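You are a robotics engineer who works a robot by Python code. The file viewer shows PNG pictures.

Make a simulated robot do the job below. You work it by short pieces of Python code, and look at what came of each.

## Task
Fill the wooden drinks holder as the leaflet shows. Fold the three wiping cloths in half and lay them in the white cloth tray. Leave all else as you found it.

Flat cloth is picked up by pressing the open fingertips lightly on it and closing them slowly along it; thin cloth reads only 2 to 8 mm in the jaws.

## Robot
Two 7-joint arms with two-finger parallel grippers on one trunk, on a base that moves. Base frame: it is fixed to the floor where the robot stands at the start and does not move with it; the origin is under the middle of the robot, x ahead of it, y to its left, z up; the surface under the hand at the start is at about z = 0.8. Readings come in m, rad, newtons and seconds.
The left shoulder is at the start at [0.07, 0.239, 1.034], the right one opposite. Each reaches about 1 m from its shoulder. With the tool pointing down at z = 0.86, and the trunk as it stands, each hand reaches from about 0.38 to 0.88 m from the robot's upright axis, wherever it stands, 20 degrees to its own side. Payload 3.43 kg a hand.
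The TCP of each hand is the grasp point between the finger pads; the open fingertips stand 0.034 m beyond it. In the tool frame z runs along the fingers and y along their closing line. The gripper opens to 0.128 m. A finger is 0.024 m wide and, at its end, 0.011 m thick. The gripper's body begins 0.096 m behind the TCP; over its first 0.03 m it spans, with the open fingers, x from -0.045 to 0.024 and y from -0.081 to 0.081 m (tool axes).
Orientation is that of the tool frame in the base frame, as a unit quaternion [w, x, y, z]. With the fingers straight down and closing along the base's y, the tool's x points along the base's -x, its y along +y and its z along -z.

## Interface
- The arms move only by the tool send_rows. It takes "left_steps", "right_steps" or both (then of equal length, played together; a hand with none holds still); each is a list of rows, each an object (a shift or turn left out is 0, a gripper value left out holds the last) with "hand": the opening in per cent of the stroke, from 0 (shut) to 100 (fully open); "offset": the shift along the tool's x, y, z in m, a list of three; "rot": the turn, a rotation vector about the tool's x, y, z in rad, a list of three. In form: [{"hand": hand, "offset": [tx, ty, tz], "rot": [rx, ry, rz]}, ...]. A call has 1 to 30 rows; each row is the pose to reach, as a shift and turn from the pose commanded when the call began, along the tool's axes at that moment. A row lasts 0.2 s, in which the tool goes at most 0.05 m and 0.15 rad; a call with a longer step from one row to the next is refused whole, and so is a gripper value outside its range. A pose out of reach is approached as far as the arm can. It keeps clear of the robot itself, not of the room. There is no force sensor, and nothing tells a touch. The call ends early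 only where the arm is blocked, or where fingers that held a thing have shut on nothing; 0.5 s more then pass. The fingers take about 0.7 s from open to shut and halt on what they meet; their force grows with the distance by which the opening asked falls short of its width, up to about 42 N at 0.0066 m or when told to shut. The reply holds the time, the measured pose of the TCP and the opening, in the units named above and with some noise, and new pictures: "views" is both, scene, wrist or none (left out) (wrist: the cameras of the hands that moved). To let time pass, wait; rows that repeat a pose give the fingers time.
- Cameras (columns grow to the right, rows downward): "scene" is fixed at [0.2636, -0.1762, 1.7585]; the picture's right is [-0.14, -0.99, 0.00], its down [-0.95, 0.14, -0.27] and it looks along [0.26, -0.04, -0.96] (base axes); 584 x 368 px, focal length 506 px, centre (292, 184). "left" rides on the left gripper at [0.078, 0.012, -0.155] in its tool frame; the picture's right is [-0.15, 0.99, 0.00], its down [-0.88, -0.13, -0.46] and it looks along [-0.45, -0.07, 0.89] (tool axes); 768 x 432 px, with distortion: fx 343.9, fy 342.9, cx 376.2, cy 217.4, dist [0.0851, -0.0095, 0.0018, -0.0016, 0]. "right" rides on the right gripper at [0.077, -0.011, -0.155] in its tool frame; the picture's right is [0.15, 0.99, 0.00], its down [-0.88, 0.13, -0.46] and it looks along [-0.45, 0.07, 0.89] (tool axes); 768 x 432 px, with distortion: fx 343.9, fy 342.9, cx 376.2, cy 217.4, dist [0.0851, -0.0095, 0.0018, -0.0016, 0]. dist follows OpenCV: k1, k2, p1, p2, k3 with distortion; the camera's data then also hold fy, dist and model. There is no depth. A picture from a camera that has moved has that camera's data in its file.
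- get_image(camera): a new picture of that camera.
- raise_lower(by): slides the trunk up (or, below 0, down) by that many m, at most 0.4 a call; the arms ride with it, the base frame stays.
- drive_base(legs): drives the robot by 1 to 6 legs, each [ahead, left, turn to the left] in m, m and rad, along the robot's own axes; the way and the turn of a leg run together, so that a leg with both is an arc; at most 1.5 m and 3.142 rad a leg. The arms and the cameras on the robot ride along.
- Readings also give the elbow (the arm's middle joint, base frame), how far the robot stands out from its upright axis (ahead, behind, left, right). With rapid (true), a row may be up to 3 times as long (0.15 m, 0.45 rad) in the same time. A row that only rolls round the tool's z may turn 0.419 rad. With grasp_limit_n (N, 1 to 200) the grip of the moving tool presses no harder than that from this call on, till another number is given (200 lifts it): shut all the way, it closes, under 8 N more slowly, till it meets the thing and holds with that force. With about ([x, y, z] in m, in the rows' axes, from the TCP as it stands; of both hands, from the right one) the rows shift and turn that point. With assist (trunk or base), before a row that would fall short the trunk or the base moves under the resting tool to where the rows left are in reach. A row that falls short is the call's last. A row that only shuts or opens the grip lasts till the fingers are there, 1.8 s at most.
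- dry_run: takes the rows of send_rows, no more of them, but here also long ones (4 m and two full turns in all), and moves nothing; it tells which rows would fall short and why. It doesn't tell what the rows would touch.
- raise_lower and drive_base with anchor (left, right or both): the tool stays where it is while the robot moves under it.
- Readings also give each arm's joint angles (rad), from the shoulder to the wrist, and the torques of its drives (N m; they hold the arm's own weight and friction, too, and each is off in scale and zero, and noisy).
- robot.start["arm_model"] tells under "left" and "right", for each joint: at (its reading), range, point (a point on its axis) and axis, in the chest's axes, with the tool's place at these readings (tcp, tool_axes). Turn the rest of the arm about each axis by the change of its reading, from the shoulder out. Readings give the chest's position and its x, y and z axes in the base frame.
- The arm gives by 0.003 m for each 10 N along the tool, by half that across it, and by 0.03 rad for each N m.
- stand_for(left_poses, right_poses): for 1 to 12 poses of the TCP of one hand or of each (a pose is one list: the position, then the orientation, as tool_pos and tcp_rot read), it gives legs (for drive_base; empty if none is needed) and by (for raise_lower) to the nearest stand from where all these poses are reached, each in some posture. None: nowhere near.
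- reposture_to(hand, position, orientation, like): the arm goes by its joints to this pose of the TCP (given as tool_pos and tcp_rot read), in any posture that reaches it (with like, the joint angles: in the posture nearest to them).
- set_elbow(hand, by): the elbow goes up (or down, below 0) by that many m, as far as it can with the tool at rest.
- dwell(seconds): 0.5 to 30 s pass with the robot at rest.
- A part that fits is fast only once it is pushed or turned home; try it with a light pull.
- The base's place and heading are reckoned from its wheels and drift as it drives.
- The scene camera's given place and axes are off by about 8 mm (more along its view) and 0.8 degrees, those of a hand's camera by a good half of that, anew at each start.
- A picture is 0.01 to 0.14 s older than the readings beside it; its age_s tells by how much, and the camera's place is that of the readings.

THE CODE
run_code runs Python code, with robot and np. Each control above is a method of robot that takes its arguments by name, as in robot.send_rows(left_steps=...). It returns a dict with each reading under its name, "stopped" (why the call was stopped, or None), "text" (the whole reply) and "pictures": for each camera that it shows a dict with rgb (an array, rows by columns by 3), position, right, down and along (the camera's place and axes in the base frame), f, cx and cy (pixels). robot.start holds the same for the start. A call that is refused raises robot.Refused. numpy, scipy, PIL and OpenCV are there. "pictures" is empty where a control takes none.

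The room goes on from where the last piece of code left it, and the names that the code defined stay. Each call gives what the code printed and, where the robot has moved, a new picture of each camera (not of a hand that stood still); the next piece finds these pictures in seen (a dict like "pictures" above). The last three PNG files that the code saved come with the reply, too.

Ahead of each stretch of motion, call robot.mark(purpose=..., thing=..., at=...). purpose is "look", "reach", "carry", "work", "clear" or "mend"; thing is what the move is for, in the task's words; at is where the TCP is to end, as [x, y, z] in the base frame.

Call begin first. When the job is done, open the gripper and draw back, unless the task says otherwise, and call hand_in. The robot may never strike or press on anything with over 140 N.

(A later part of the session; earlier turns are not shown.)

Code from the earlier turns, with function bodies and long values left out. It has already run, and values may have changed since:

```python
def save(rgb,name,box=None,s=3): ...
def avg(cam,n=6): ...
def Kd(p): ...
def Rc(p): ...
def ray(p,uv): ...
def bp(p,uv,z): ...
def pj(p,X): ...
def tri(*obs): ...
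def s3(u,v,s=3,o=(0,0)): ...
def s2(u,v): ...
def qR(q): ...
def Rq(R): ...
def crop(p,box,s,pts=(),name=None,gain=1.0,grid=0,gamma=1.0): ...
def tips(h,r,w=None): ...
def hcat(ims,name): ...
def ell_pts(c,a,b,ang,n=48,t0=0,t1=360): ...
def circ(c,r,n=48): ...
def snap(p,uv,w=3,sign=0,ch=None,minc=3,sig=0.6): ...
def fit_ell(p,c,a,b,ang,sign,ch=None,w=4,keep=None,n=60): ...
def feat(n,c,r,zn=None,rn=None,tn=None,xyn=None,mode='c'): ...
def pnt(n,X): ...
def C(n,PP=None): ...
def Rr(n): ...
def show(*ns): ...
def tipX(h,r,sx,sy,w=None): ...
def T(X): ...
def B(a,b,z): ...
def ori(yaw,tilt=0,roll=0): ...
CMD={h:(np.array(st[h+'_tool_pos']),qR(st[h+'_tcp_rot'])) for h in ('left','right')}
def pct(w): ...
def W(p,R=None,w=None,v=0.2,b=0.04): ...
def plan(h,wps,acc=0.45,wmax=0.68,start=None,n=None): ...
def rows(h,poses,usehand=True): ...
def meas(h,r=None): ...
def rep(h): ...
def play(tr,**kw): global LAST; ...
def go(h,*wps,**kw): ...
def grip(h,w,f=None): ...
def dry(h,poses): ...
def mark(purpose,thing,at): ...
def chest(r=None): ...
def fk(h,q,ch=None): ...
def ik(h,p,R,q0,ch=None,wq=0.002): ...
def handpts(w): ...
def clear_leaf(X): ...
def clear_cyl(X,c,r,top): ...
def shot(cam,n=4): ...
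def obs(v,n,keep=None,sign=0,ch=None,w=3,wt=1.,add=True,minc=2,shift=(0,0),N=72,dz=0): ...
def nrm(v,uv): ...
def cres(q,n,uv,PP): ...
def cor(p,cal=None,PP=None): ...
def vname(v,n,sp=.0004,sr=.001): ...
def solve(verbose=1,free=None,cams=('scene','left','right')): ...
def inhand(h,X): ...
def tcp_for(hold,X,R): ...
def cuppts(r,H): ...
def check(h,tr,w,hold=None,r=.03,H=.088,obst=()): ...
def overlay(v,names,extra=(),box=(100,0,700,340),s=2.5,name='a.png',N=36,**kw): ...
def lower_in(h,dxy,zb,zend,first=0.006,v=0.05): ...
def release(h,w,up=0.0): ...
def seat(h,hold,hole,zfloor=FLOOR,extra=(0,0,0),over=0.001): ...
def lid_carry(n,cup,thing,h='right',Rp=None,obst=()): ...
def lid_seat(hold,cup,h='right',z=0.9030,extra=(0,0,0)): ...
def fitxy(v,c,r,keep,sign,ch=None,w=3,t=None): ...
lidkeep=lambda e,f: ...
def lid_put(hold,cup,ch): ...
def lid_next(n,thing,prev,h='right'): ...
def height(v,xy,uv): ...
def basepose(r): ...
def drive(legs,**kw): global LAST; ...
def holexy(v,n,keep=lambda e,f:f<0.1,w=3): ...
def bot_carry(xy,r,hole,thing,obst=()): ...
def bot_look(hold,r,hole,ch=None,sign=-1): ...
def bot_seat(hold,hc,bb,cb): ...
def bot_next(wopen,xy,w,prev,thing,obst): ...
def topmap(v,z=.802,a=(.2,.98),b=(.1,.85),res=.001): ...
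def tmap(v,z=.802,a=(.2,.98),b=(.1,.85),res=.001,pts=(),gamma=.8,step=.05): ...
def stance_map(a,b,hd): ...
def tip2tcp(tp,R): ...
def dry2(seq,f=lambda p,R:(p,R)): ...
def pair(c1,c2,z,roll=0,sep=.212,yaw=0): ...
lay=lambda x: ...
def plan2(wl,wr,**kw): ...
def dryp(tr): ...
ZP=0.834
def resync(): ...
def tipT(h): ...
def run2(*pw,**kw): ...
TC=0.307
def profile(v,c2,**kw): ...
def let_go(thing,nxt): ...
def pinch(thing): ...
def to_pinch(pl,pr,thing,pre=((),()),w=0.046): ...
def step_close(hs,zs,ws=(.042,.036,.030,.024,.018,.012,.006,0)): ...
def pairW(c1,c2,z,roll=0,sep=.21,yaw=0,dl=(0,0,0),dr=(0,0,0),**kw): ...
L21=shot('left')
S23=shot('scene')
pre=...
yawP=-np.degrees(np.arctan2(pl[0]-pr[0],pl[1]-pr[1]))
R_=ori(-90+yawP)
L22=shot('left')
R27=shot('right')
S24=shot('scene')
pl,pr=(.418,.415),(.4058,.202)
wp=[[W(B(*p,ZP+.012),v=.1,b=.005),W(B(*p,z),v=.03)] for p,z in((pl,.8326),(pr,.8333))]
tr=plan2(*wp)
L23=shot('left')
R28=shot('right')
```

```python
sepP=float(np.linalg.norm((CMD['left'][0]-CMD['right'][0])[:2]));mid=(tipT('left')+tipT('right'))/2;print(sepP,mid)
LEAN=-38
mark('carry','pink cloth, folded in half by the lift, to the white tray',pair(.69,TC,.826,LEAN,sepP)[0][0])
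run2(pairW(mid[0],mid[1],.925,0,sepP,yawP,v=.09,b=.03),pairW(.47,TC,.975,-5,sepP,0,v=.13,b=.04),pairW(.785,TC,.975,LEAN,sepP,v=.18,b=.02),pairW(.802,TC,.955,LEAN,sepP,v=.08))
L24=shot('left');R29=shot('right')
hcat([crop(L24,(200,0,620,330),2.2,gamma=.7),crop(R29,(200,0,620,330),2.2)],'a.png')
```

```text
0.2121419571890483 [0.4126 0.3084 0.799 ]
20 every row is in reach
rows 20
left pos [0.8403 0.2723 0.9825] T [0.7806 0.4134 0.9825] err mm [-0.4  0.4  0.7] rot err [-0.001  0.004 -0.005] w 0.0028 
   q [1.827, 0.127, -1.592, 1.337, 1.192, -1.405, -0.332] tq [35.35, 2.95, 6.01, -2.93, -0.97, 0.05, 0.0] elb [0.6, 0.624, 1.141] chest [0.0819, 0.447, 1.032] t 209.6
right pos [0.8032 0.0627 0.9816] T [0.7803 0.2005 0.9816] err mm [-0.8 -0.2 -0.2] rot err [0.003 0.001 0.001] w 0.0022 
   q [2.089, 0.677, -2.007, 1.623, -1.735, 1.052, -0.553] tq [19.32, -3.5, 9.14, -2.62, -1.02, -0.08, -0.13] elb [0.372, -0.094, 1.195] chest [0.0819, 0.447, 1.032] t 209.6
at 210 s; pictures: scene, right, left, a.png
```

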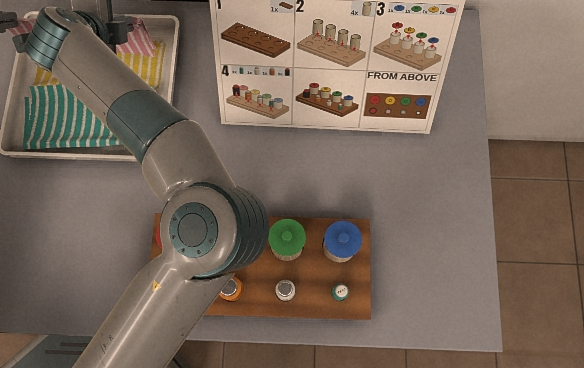

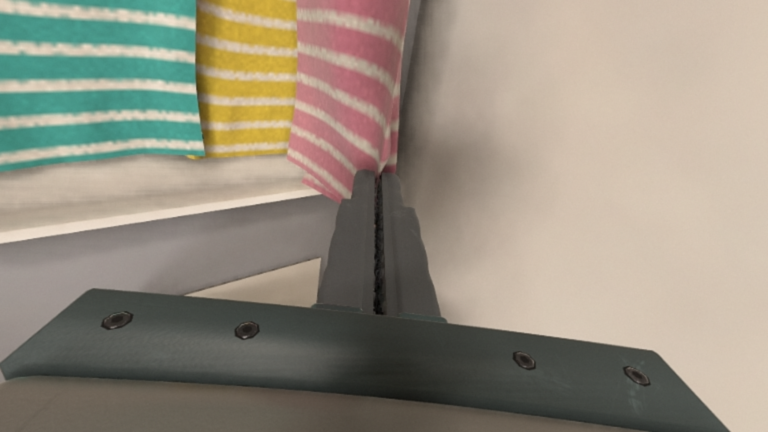

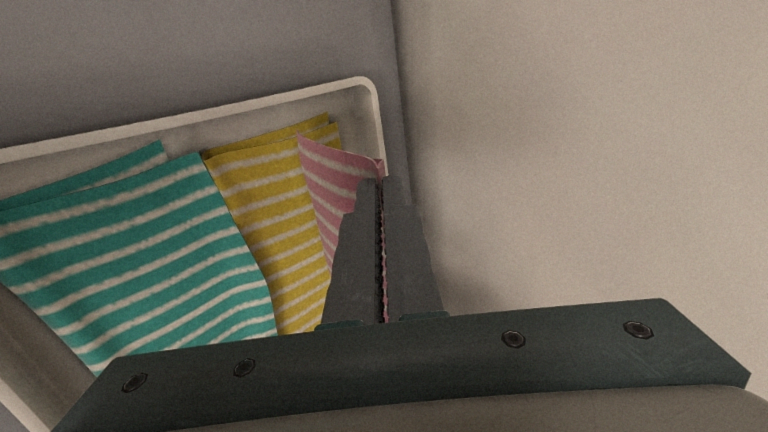

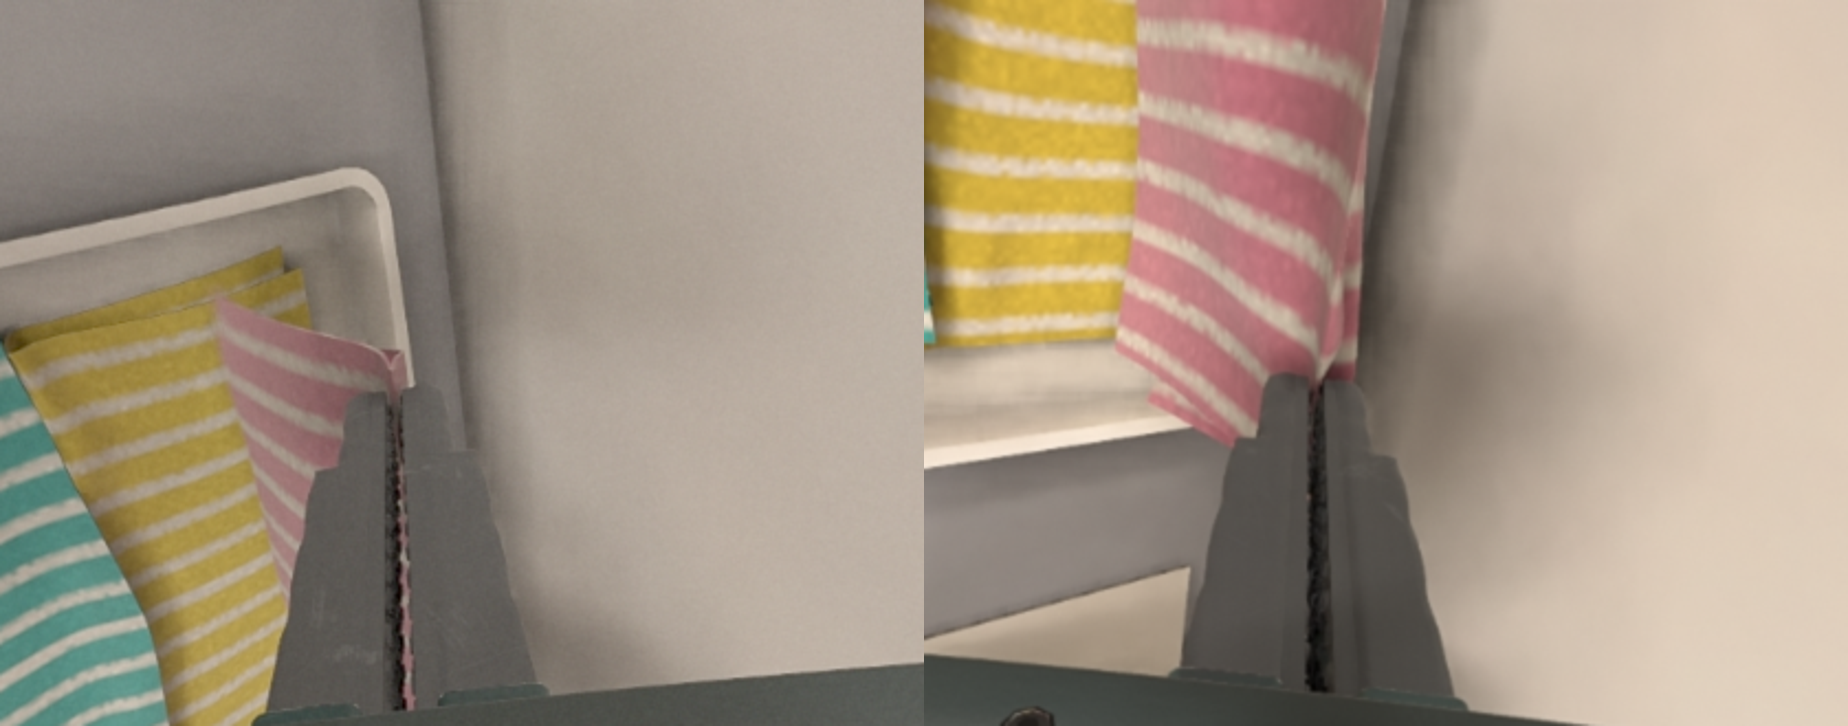

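```python
q=cor(L24);print(T(bp(q,(298,134),.843)),T(bp(cor(R29),(287,158),.843)))
run2(pairW(.802,TC,.921,LEAN,sepP,v=.06,b=.01),pairW(.774,TC,.910,LEAN,sepP,v=.05,b=.015),pairW(.740,TC,.877,LEAN,sepP,v=.06,b=.015),pairW(.711,TC,.840,LEAN,sepP,v=.06,b=.008),pairW(.700,TC,.827,LEAN,sepP,v=.04))
L25=shot('left');R30=shot('right')
hcat([crop(L25,(200,0,670,330),2,gamma=.7),crop(R30,(200,0,670,330),2)],'a.png')
```

```text
[0.8069 0.4376 0.843 ] [0.7991 0.1838 0.843 ]
16 every row is in reach
rows 16
left pos [0.7405 0.2892 0.8538] T [0.6794 0.4128 0.8538] err mm [ 0.3 -0.3  0. ] rot err [-0.002  0.002 -0.002] w 0.0028 
   q [1.703, 0.195, -1.71, 1.766, 1.005, -1.449, 0.068] tq [33.2, 2.05, 6.64, -1.63, -0.7, -0.21, -0.01] elb [0.613, 0.652, 1.085] chest [0.0816, 0.447, 1.0325] t 213.8
right pos [0.7035 0.0806 0.8534] T [0.679  0.2009 0.8534] err mm [-0.1  0.  -0.4] rot err [0.003 0.001 0.001] w 0.0022 
   q [1.984, 0.815, -2.103, 2.047, -2.117, 1.052, -0.14] tq [17.58, -4.35, 9.16, -1.05, -0.87, 0.03, -0.12] elb [0.346, -0.137, 1.144] chest [0.0816, 0.447, 1.0325] t 213.8
at 214 s; pictures: scene, right, left, a.png
```

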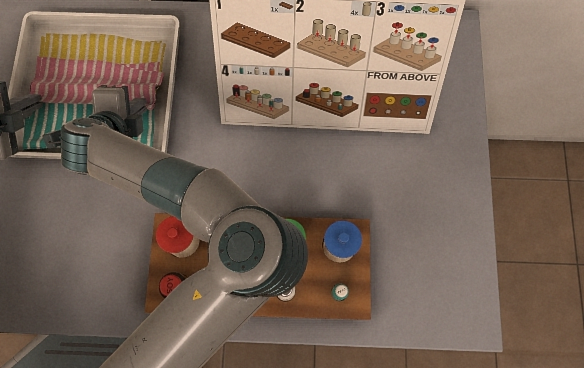

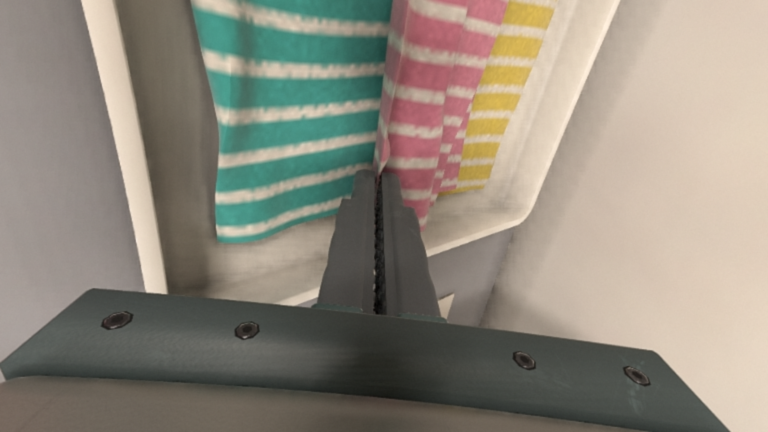

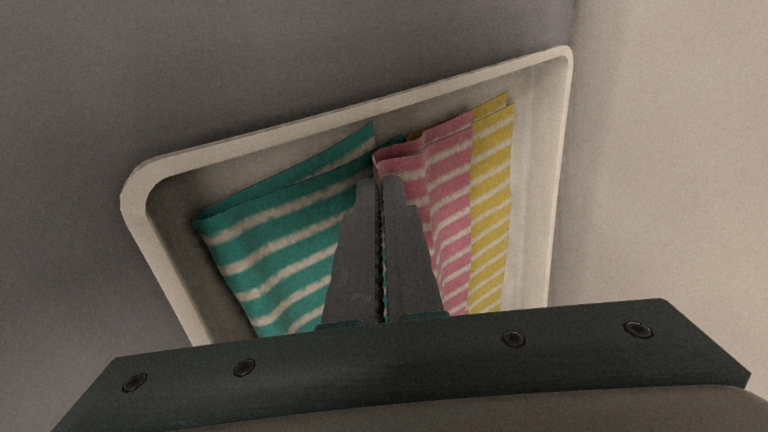

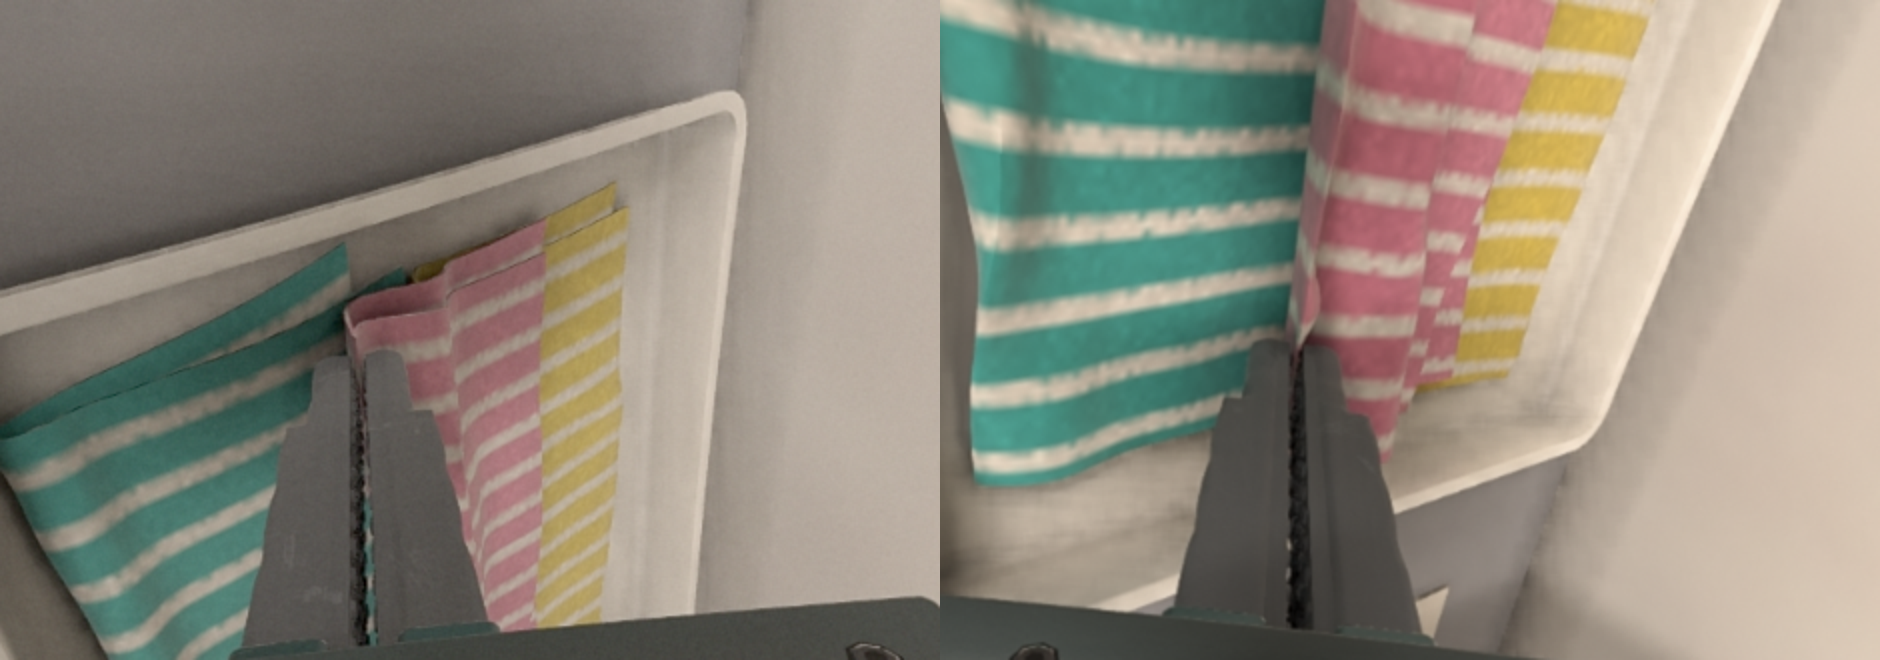

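```python
S25=shot('scene',8)
crop(S25,(15,25,180,130),10,name='a.png',grid=10)
hcat([crop(R30,(370,0,560,250),4.5,grid=20),crop(L25,(350,80,530,320),4.5,grid=20,gamma=.7)],'b.png')
```

```text
at 214 s; pictures: a.png, b.png
```

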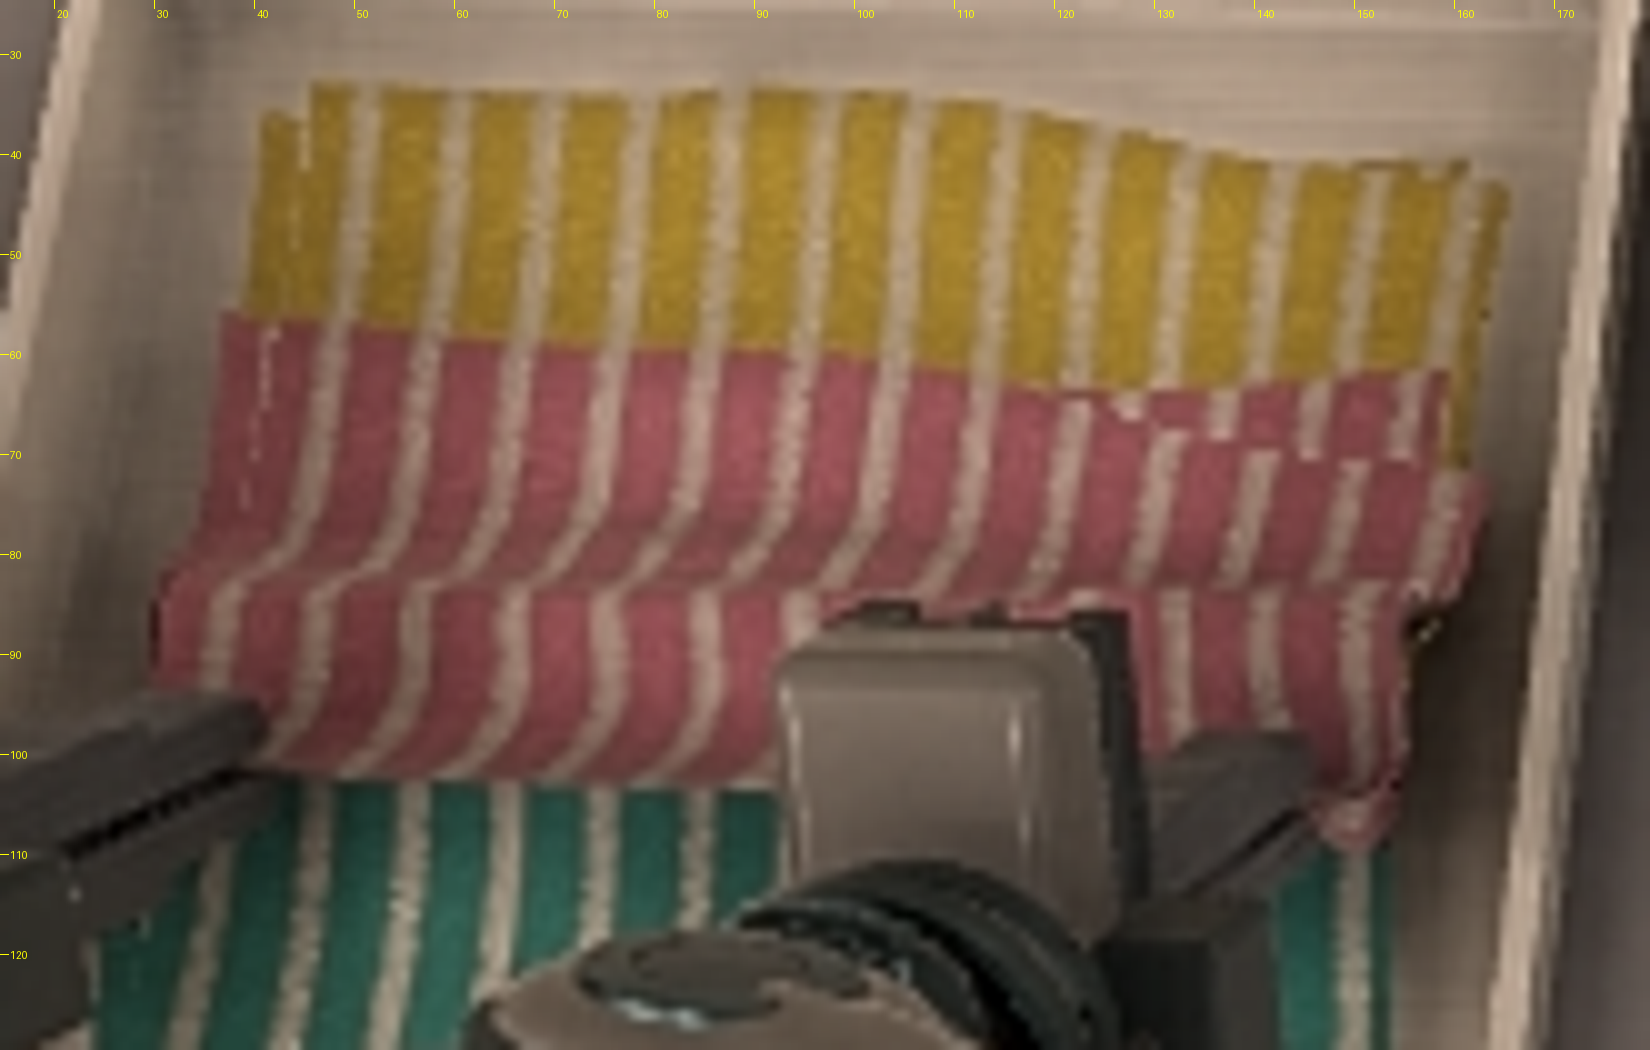

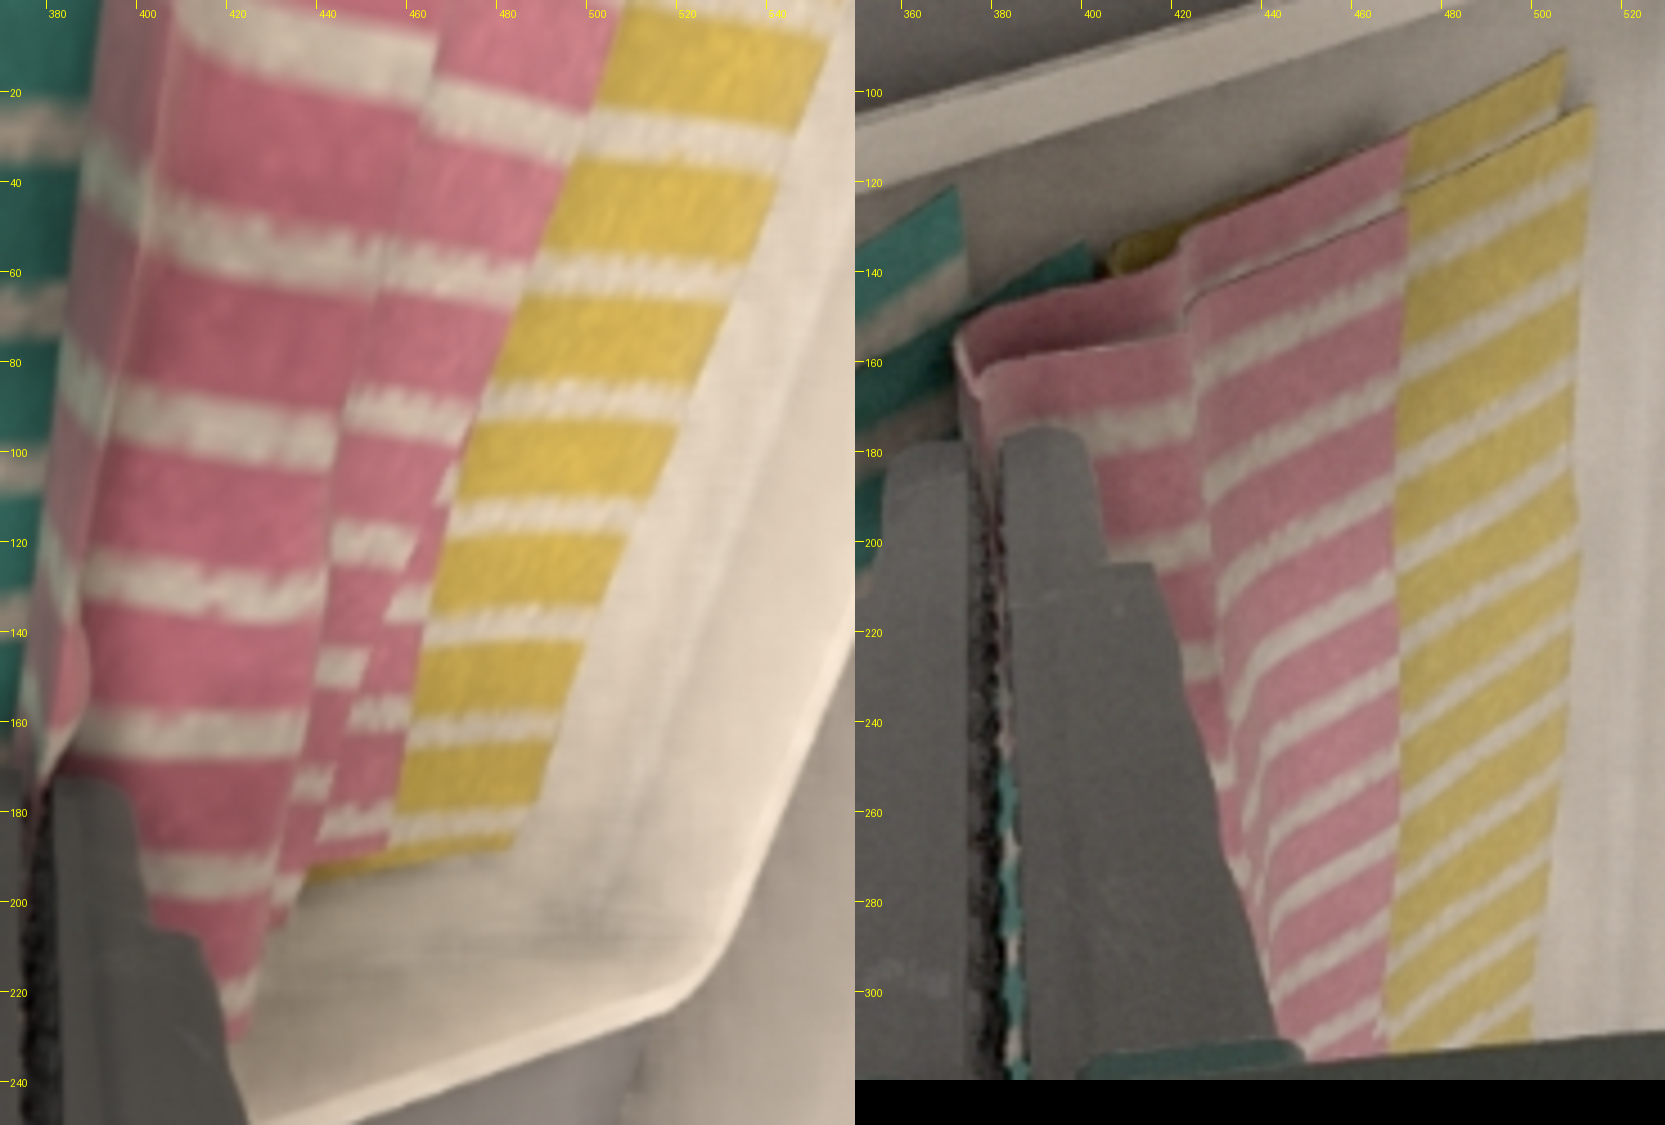

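```python
mark('work','pink cloth drawn smooth',CMD['left'][0]+B(-.007,0,-.001))
run2([W(CMD['left'][0]+B(-.007,0,-.001),v=.03),W(CMD['right'][0]+B(-.004,0,-.001),v=.03)])
endL,endR=B(.50,.60,1.0),B(.50,.37,1.0)
mark('clear','pink cloth',endL)
play({h:[(CMD[h][0]+[0,0,.005],CMD[h][1],pct(.018))] for h in('left','right')})
pre=[[W(CMD[h][0]-0.035*CMD[h][1][:,2]+[0,0,.002],v=.07,b=.015),W(CMD[h][0]+B(-.055,0,.075),w=.025,v=.15,b=.04)] for h in('left','right')]
tr=plan2(pre[0]+[W(endL,ori(-90),.09)],pre[1]+[W(endR,ori(-90),.09)]);dryp(tr);play(tr)
S26=shot('scene',8);R31=shot('right');L26=shot('left')
tmap(S26,z=.815,b=(.12,.5),a=(.56,.92),res=.0004,step=.02).save('a.png')
crop(S26,(130,190,390,340),6,name='b.png')
crop(R31,(430,100,768,340),4.5,name='c.png')
```

```text
2 every row is in reach
rows 2
left pos [0.7332 0.2901 0.8522] T [0.672  0.4124 0.8522] err mm [-0.1 -0.6 -0.6] rot err [-0.002  0.001 -0.004] w 0.0028 
   q [1.702, 0.197, -1.71, 1.789, 1.004, -1.459, 0.086] tq [32.91, 1.92, 7.08, -1.85, -0.7, -0.22, 0.0] elb [0.6131, 0.652, 1.084] chest [0.0816, 0.4469, 1.0325] t 214.7
right pos [0.6993 0.0808 0.8527] T [0.6748 0.2004 0.8527] err mm [-0.3 -0.5 -0.1] rot err [0.003 0.001 0.001] w 0.0022 
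   q [1.984, 0.822, -2.103, 2.061, -2.122, 1.058, -0.133] tq [16.62, -4.4, 9.68, -1.11, -0.97, 0.19, -0.12] elb [0.344, -0.139, 1.143] chest [0.0816, 0.4469, 1.0325] t 214.7
rows 1
left pos [0.733  0.2904 0.8572] T [0.6718 0.4127 0.8572] err mm [-0.3 -0.3 -0.6] rot err [-0.002 -0.005 -0.005] w 0.0179 
   q [1.709, 0.197, -1.707, 1.794, 1.002, -1.466, 0.087] tq [34.08, 1.84, 6.92, -1.89, -0.74, -0.04, -0.03] elb [0.613, 0.653, 1.087] chest [0.0816, 0.4469, 1.0325] t 215.5
right pos [0.6994 0.0812 0.8571] T [0.6748 0.2008 0.8571] err mm [-0.2 -0.1 -0.7] rot err [0.003 0.001 0.001] w 0.0182 
   q [1.991, 0.822, -2.098, 2.059, -2.11, 1.059, -0.14] tq [17.39, -4.13, 9.57, -1.21, -0.76, -0.01, -0.19] elb [0.343, -0.139, 1.145] chest [0.0816, 0.4469, 1.0325] t 215.5
12 every row is in reach
rows 12
left pos [0.5958 0.506  0.9989] T [0.4994 0.6013 0.9989] err mm [-0.4  1.4 -1.1] rot err [-0.    -0.006 -0.003] w 0.0899 
   q [1.881, 0.62, -1.389, 1.977, 1.948, -1.792, -0.154] tq [28.86, -0.68, 6.22, -4.0, -0.1, 0.07, 0.03] elb [0.568, 0.833, 1.151] chest [0.0815, 0.4486, 1.0325] t 219.0
right pos [0.556  0.2791 0.9994] T [0.4994 0.371  0.9994] err mm [-0.4  1.1 -0.6] rot err [-0.005 -0.004 -0.003] w 0.0902 
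   q [2.229, 0.469, -1.845, 1.927, -1.016, 1.429, -0.23] tq [16.16, -1.48, 8.07, -3.04, -0.11, 0.02, -0.18] elb [0.392, -0.017, 1.268] chest [0.0815, 0.4486, 1.0325] t 219.0
at 219 s; pictures: scene, right, left, a.png, b.png, c.png
```

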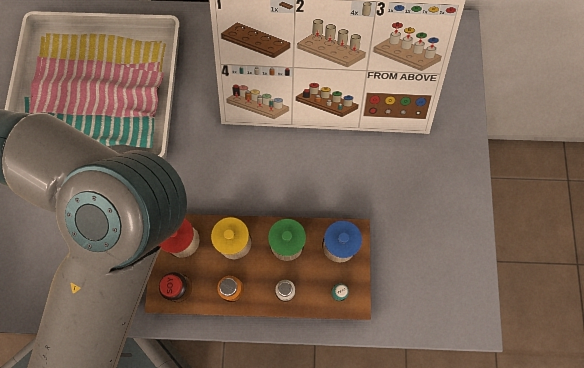

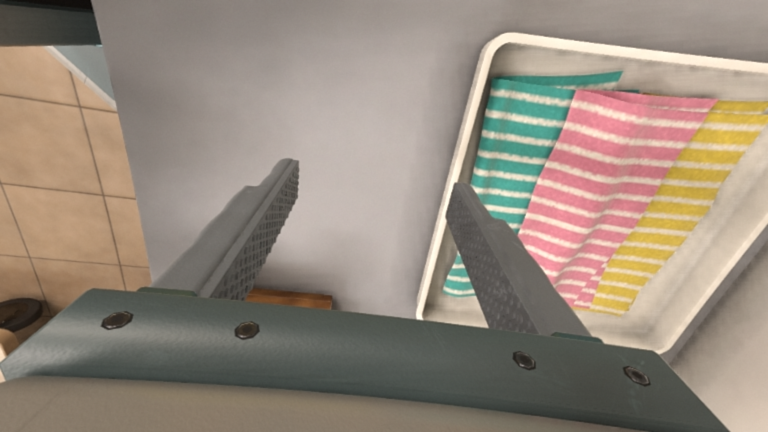

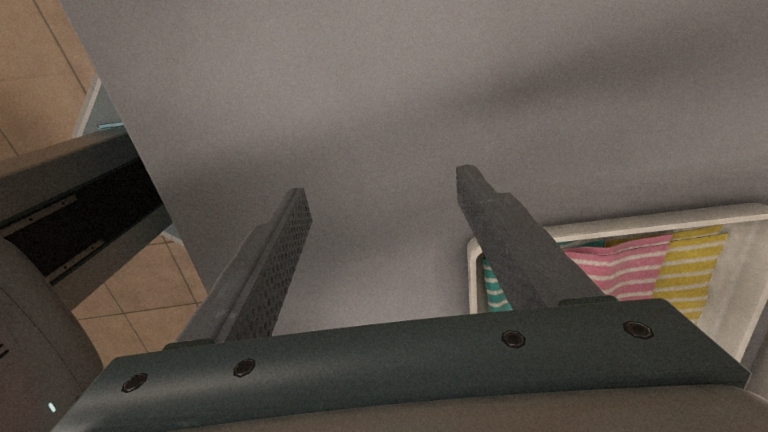

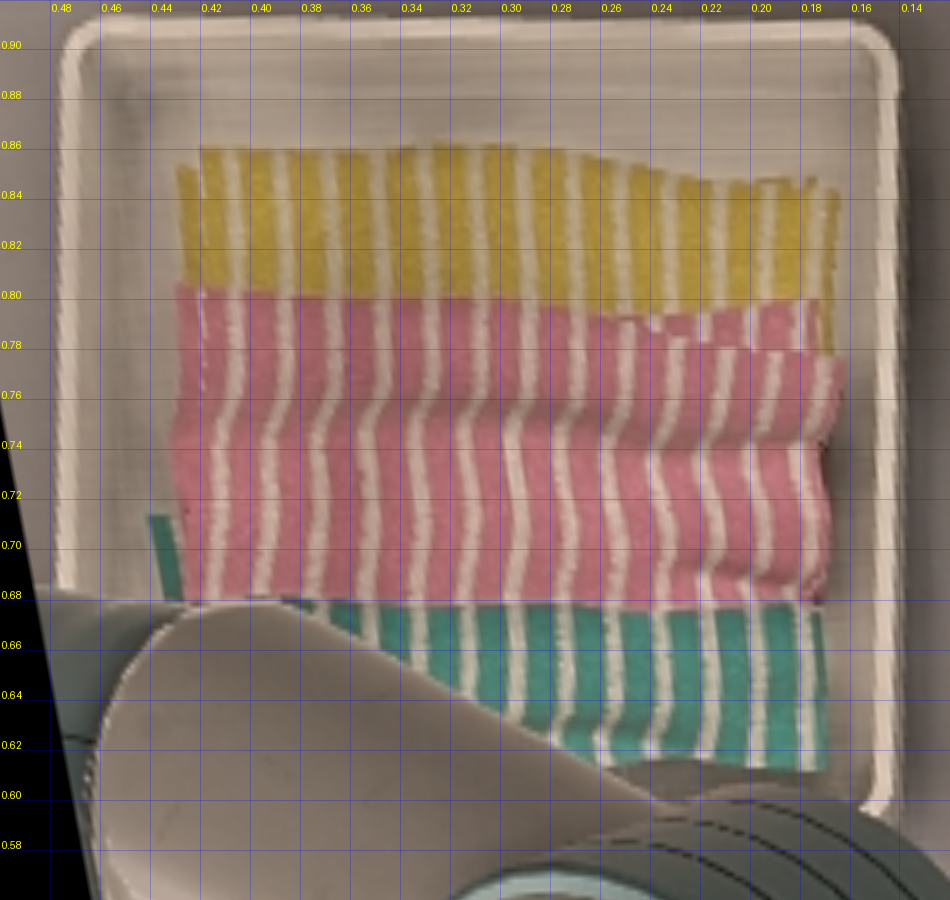

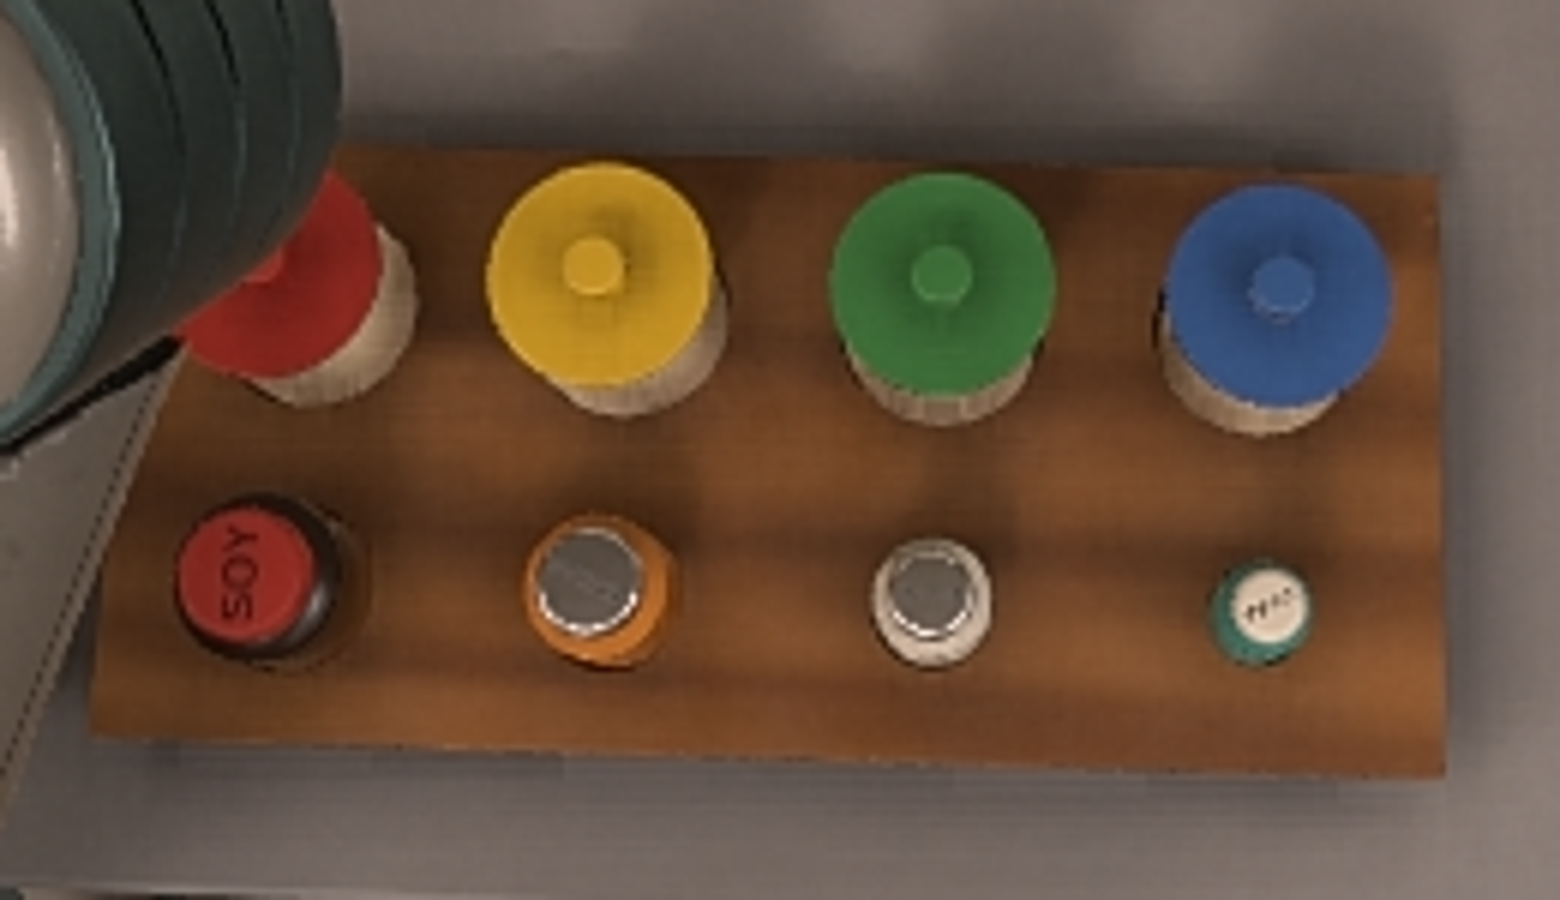

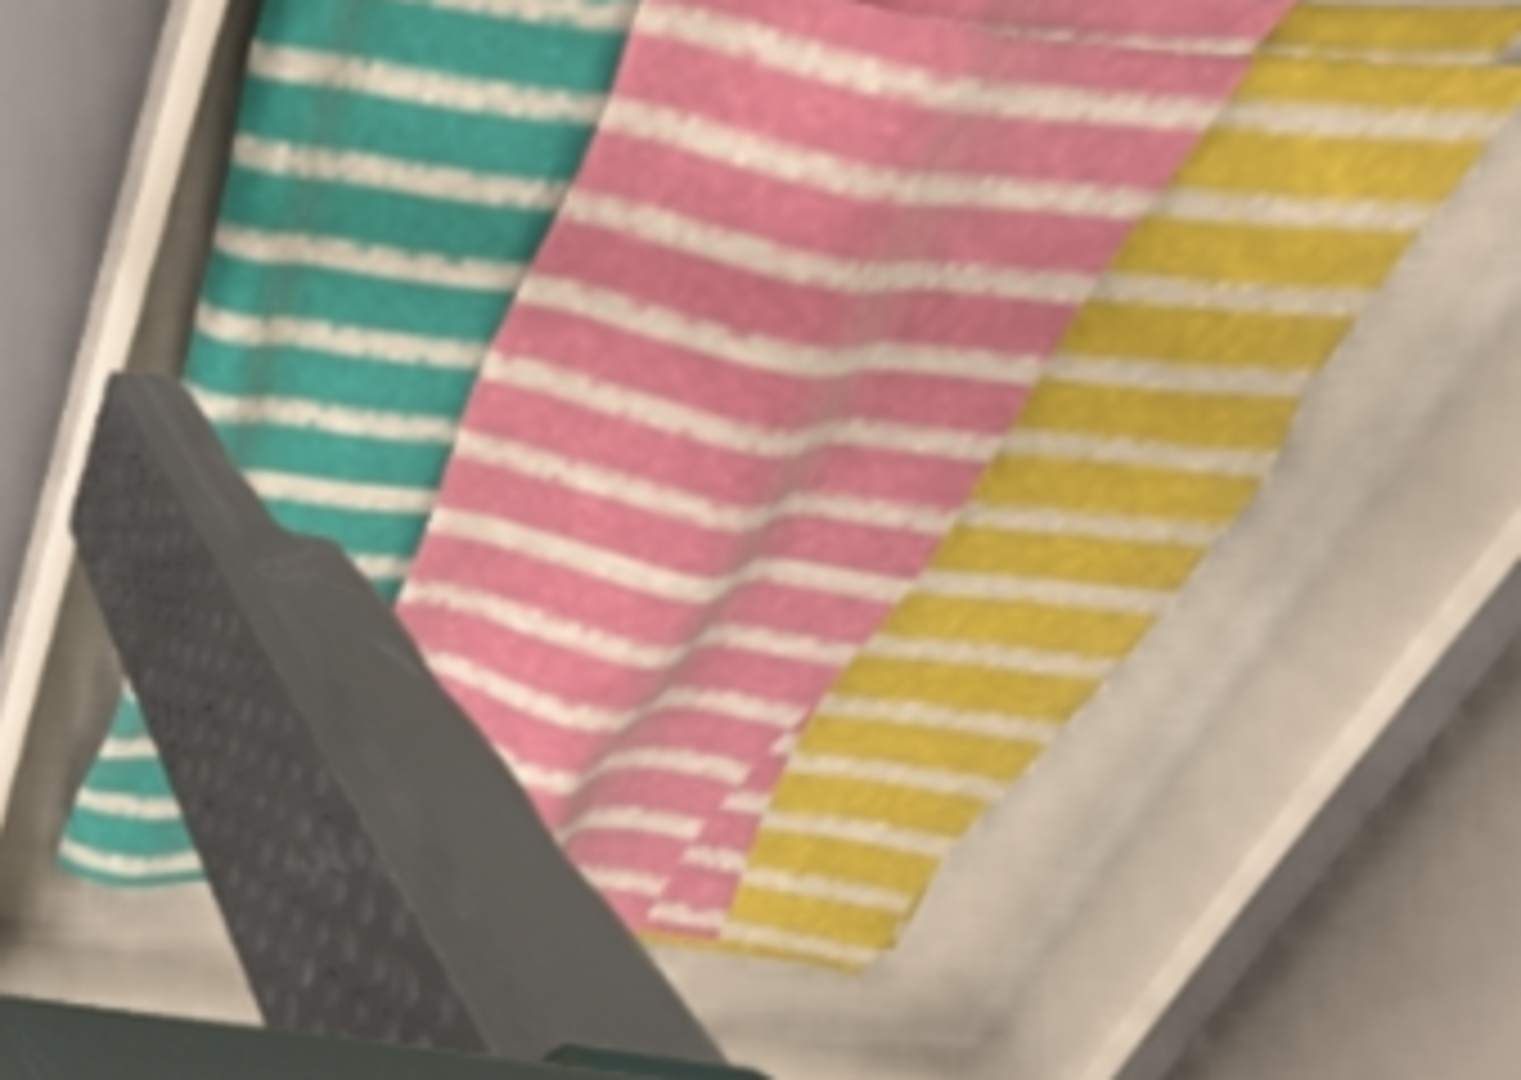

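Request:
hand_in()

```text
Handed in.
```

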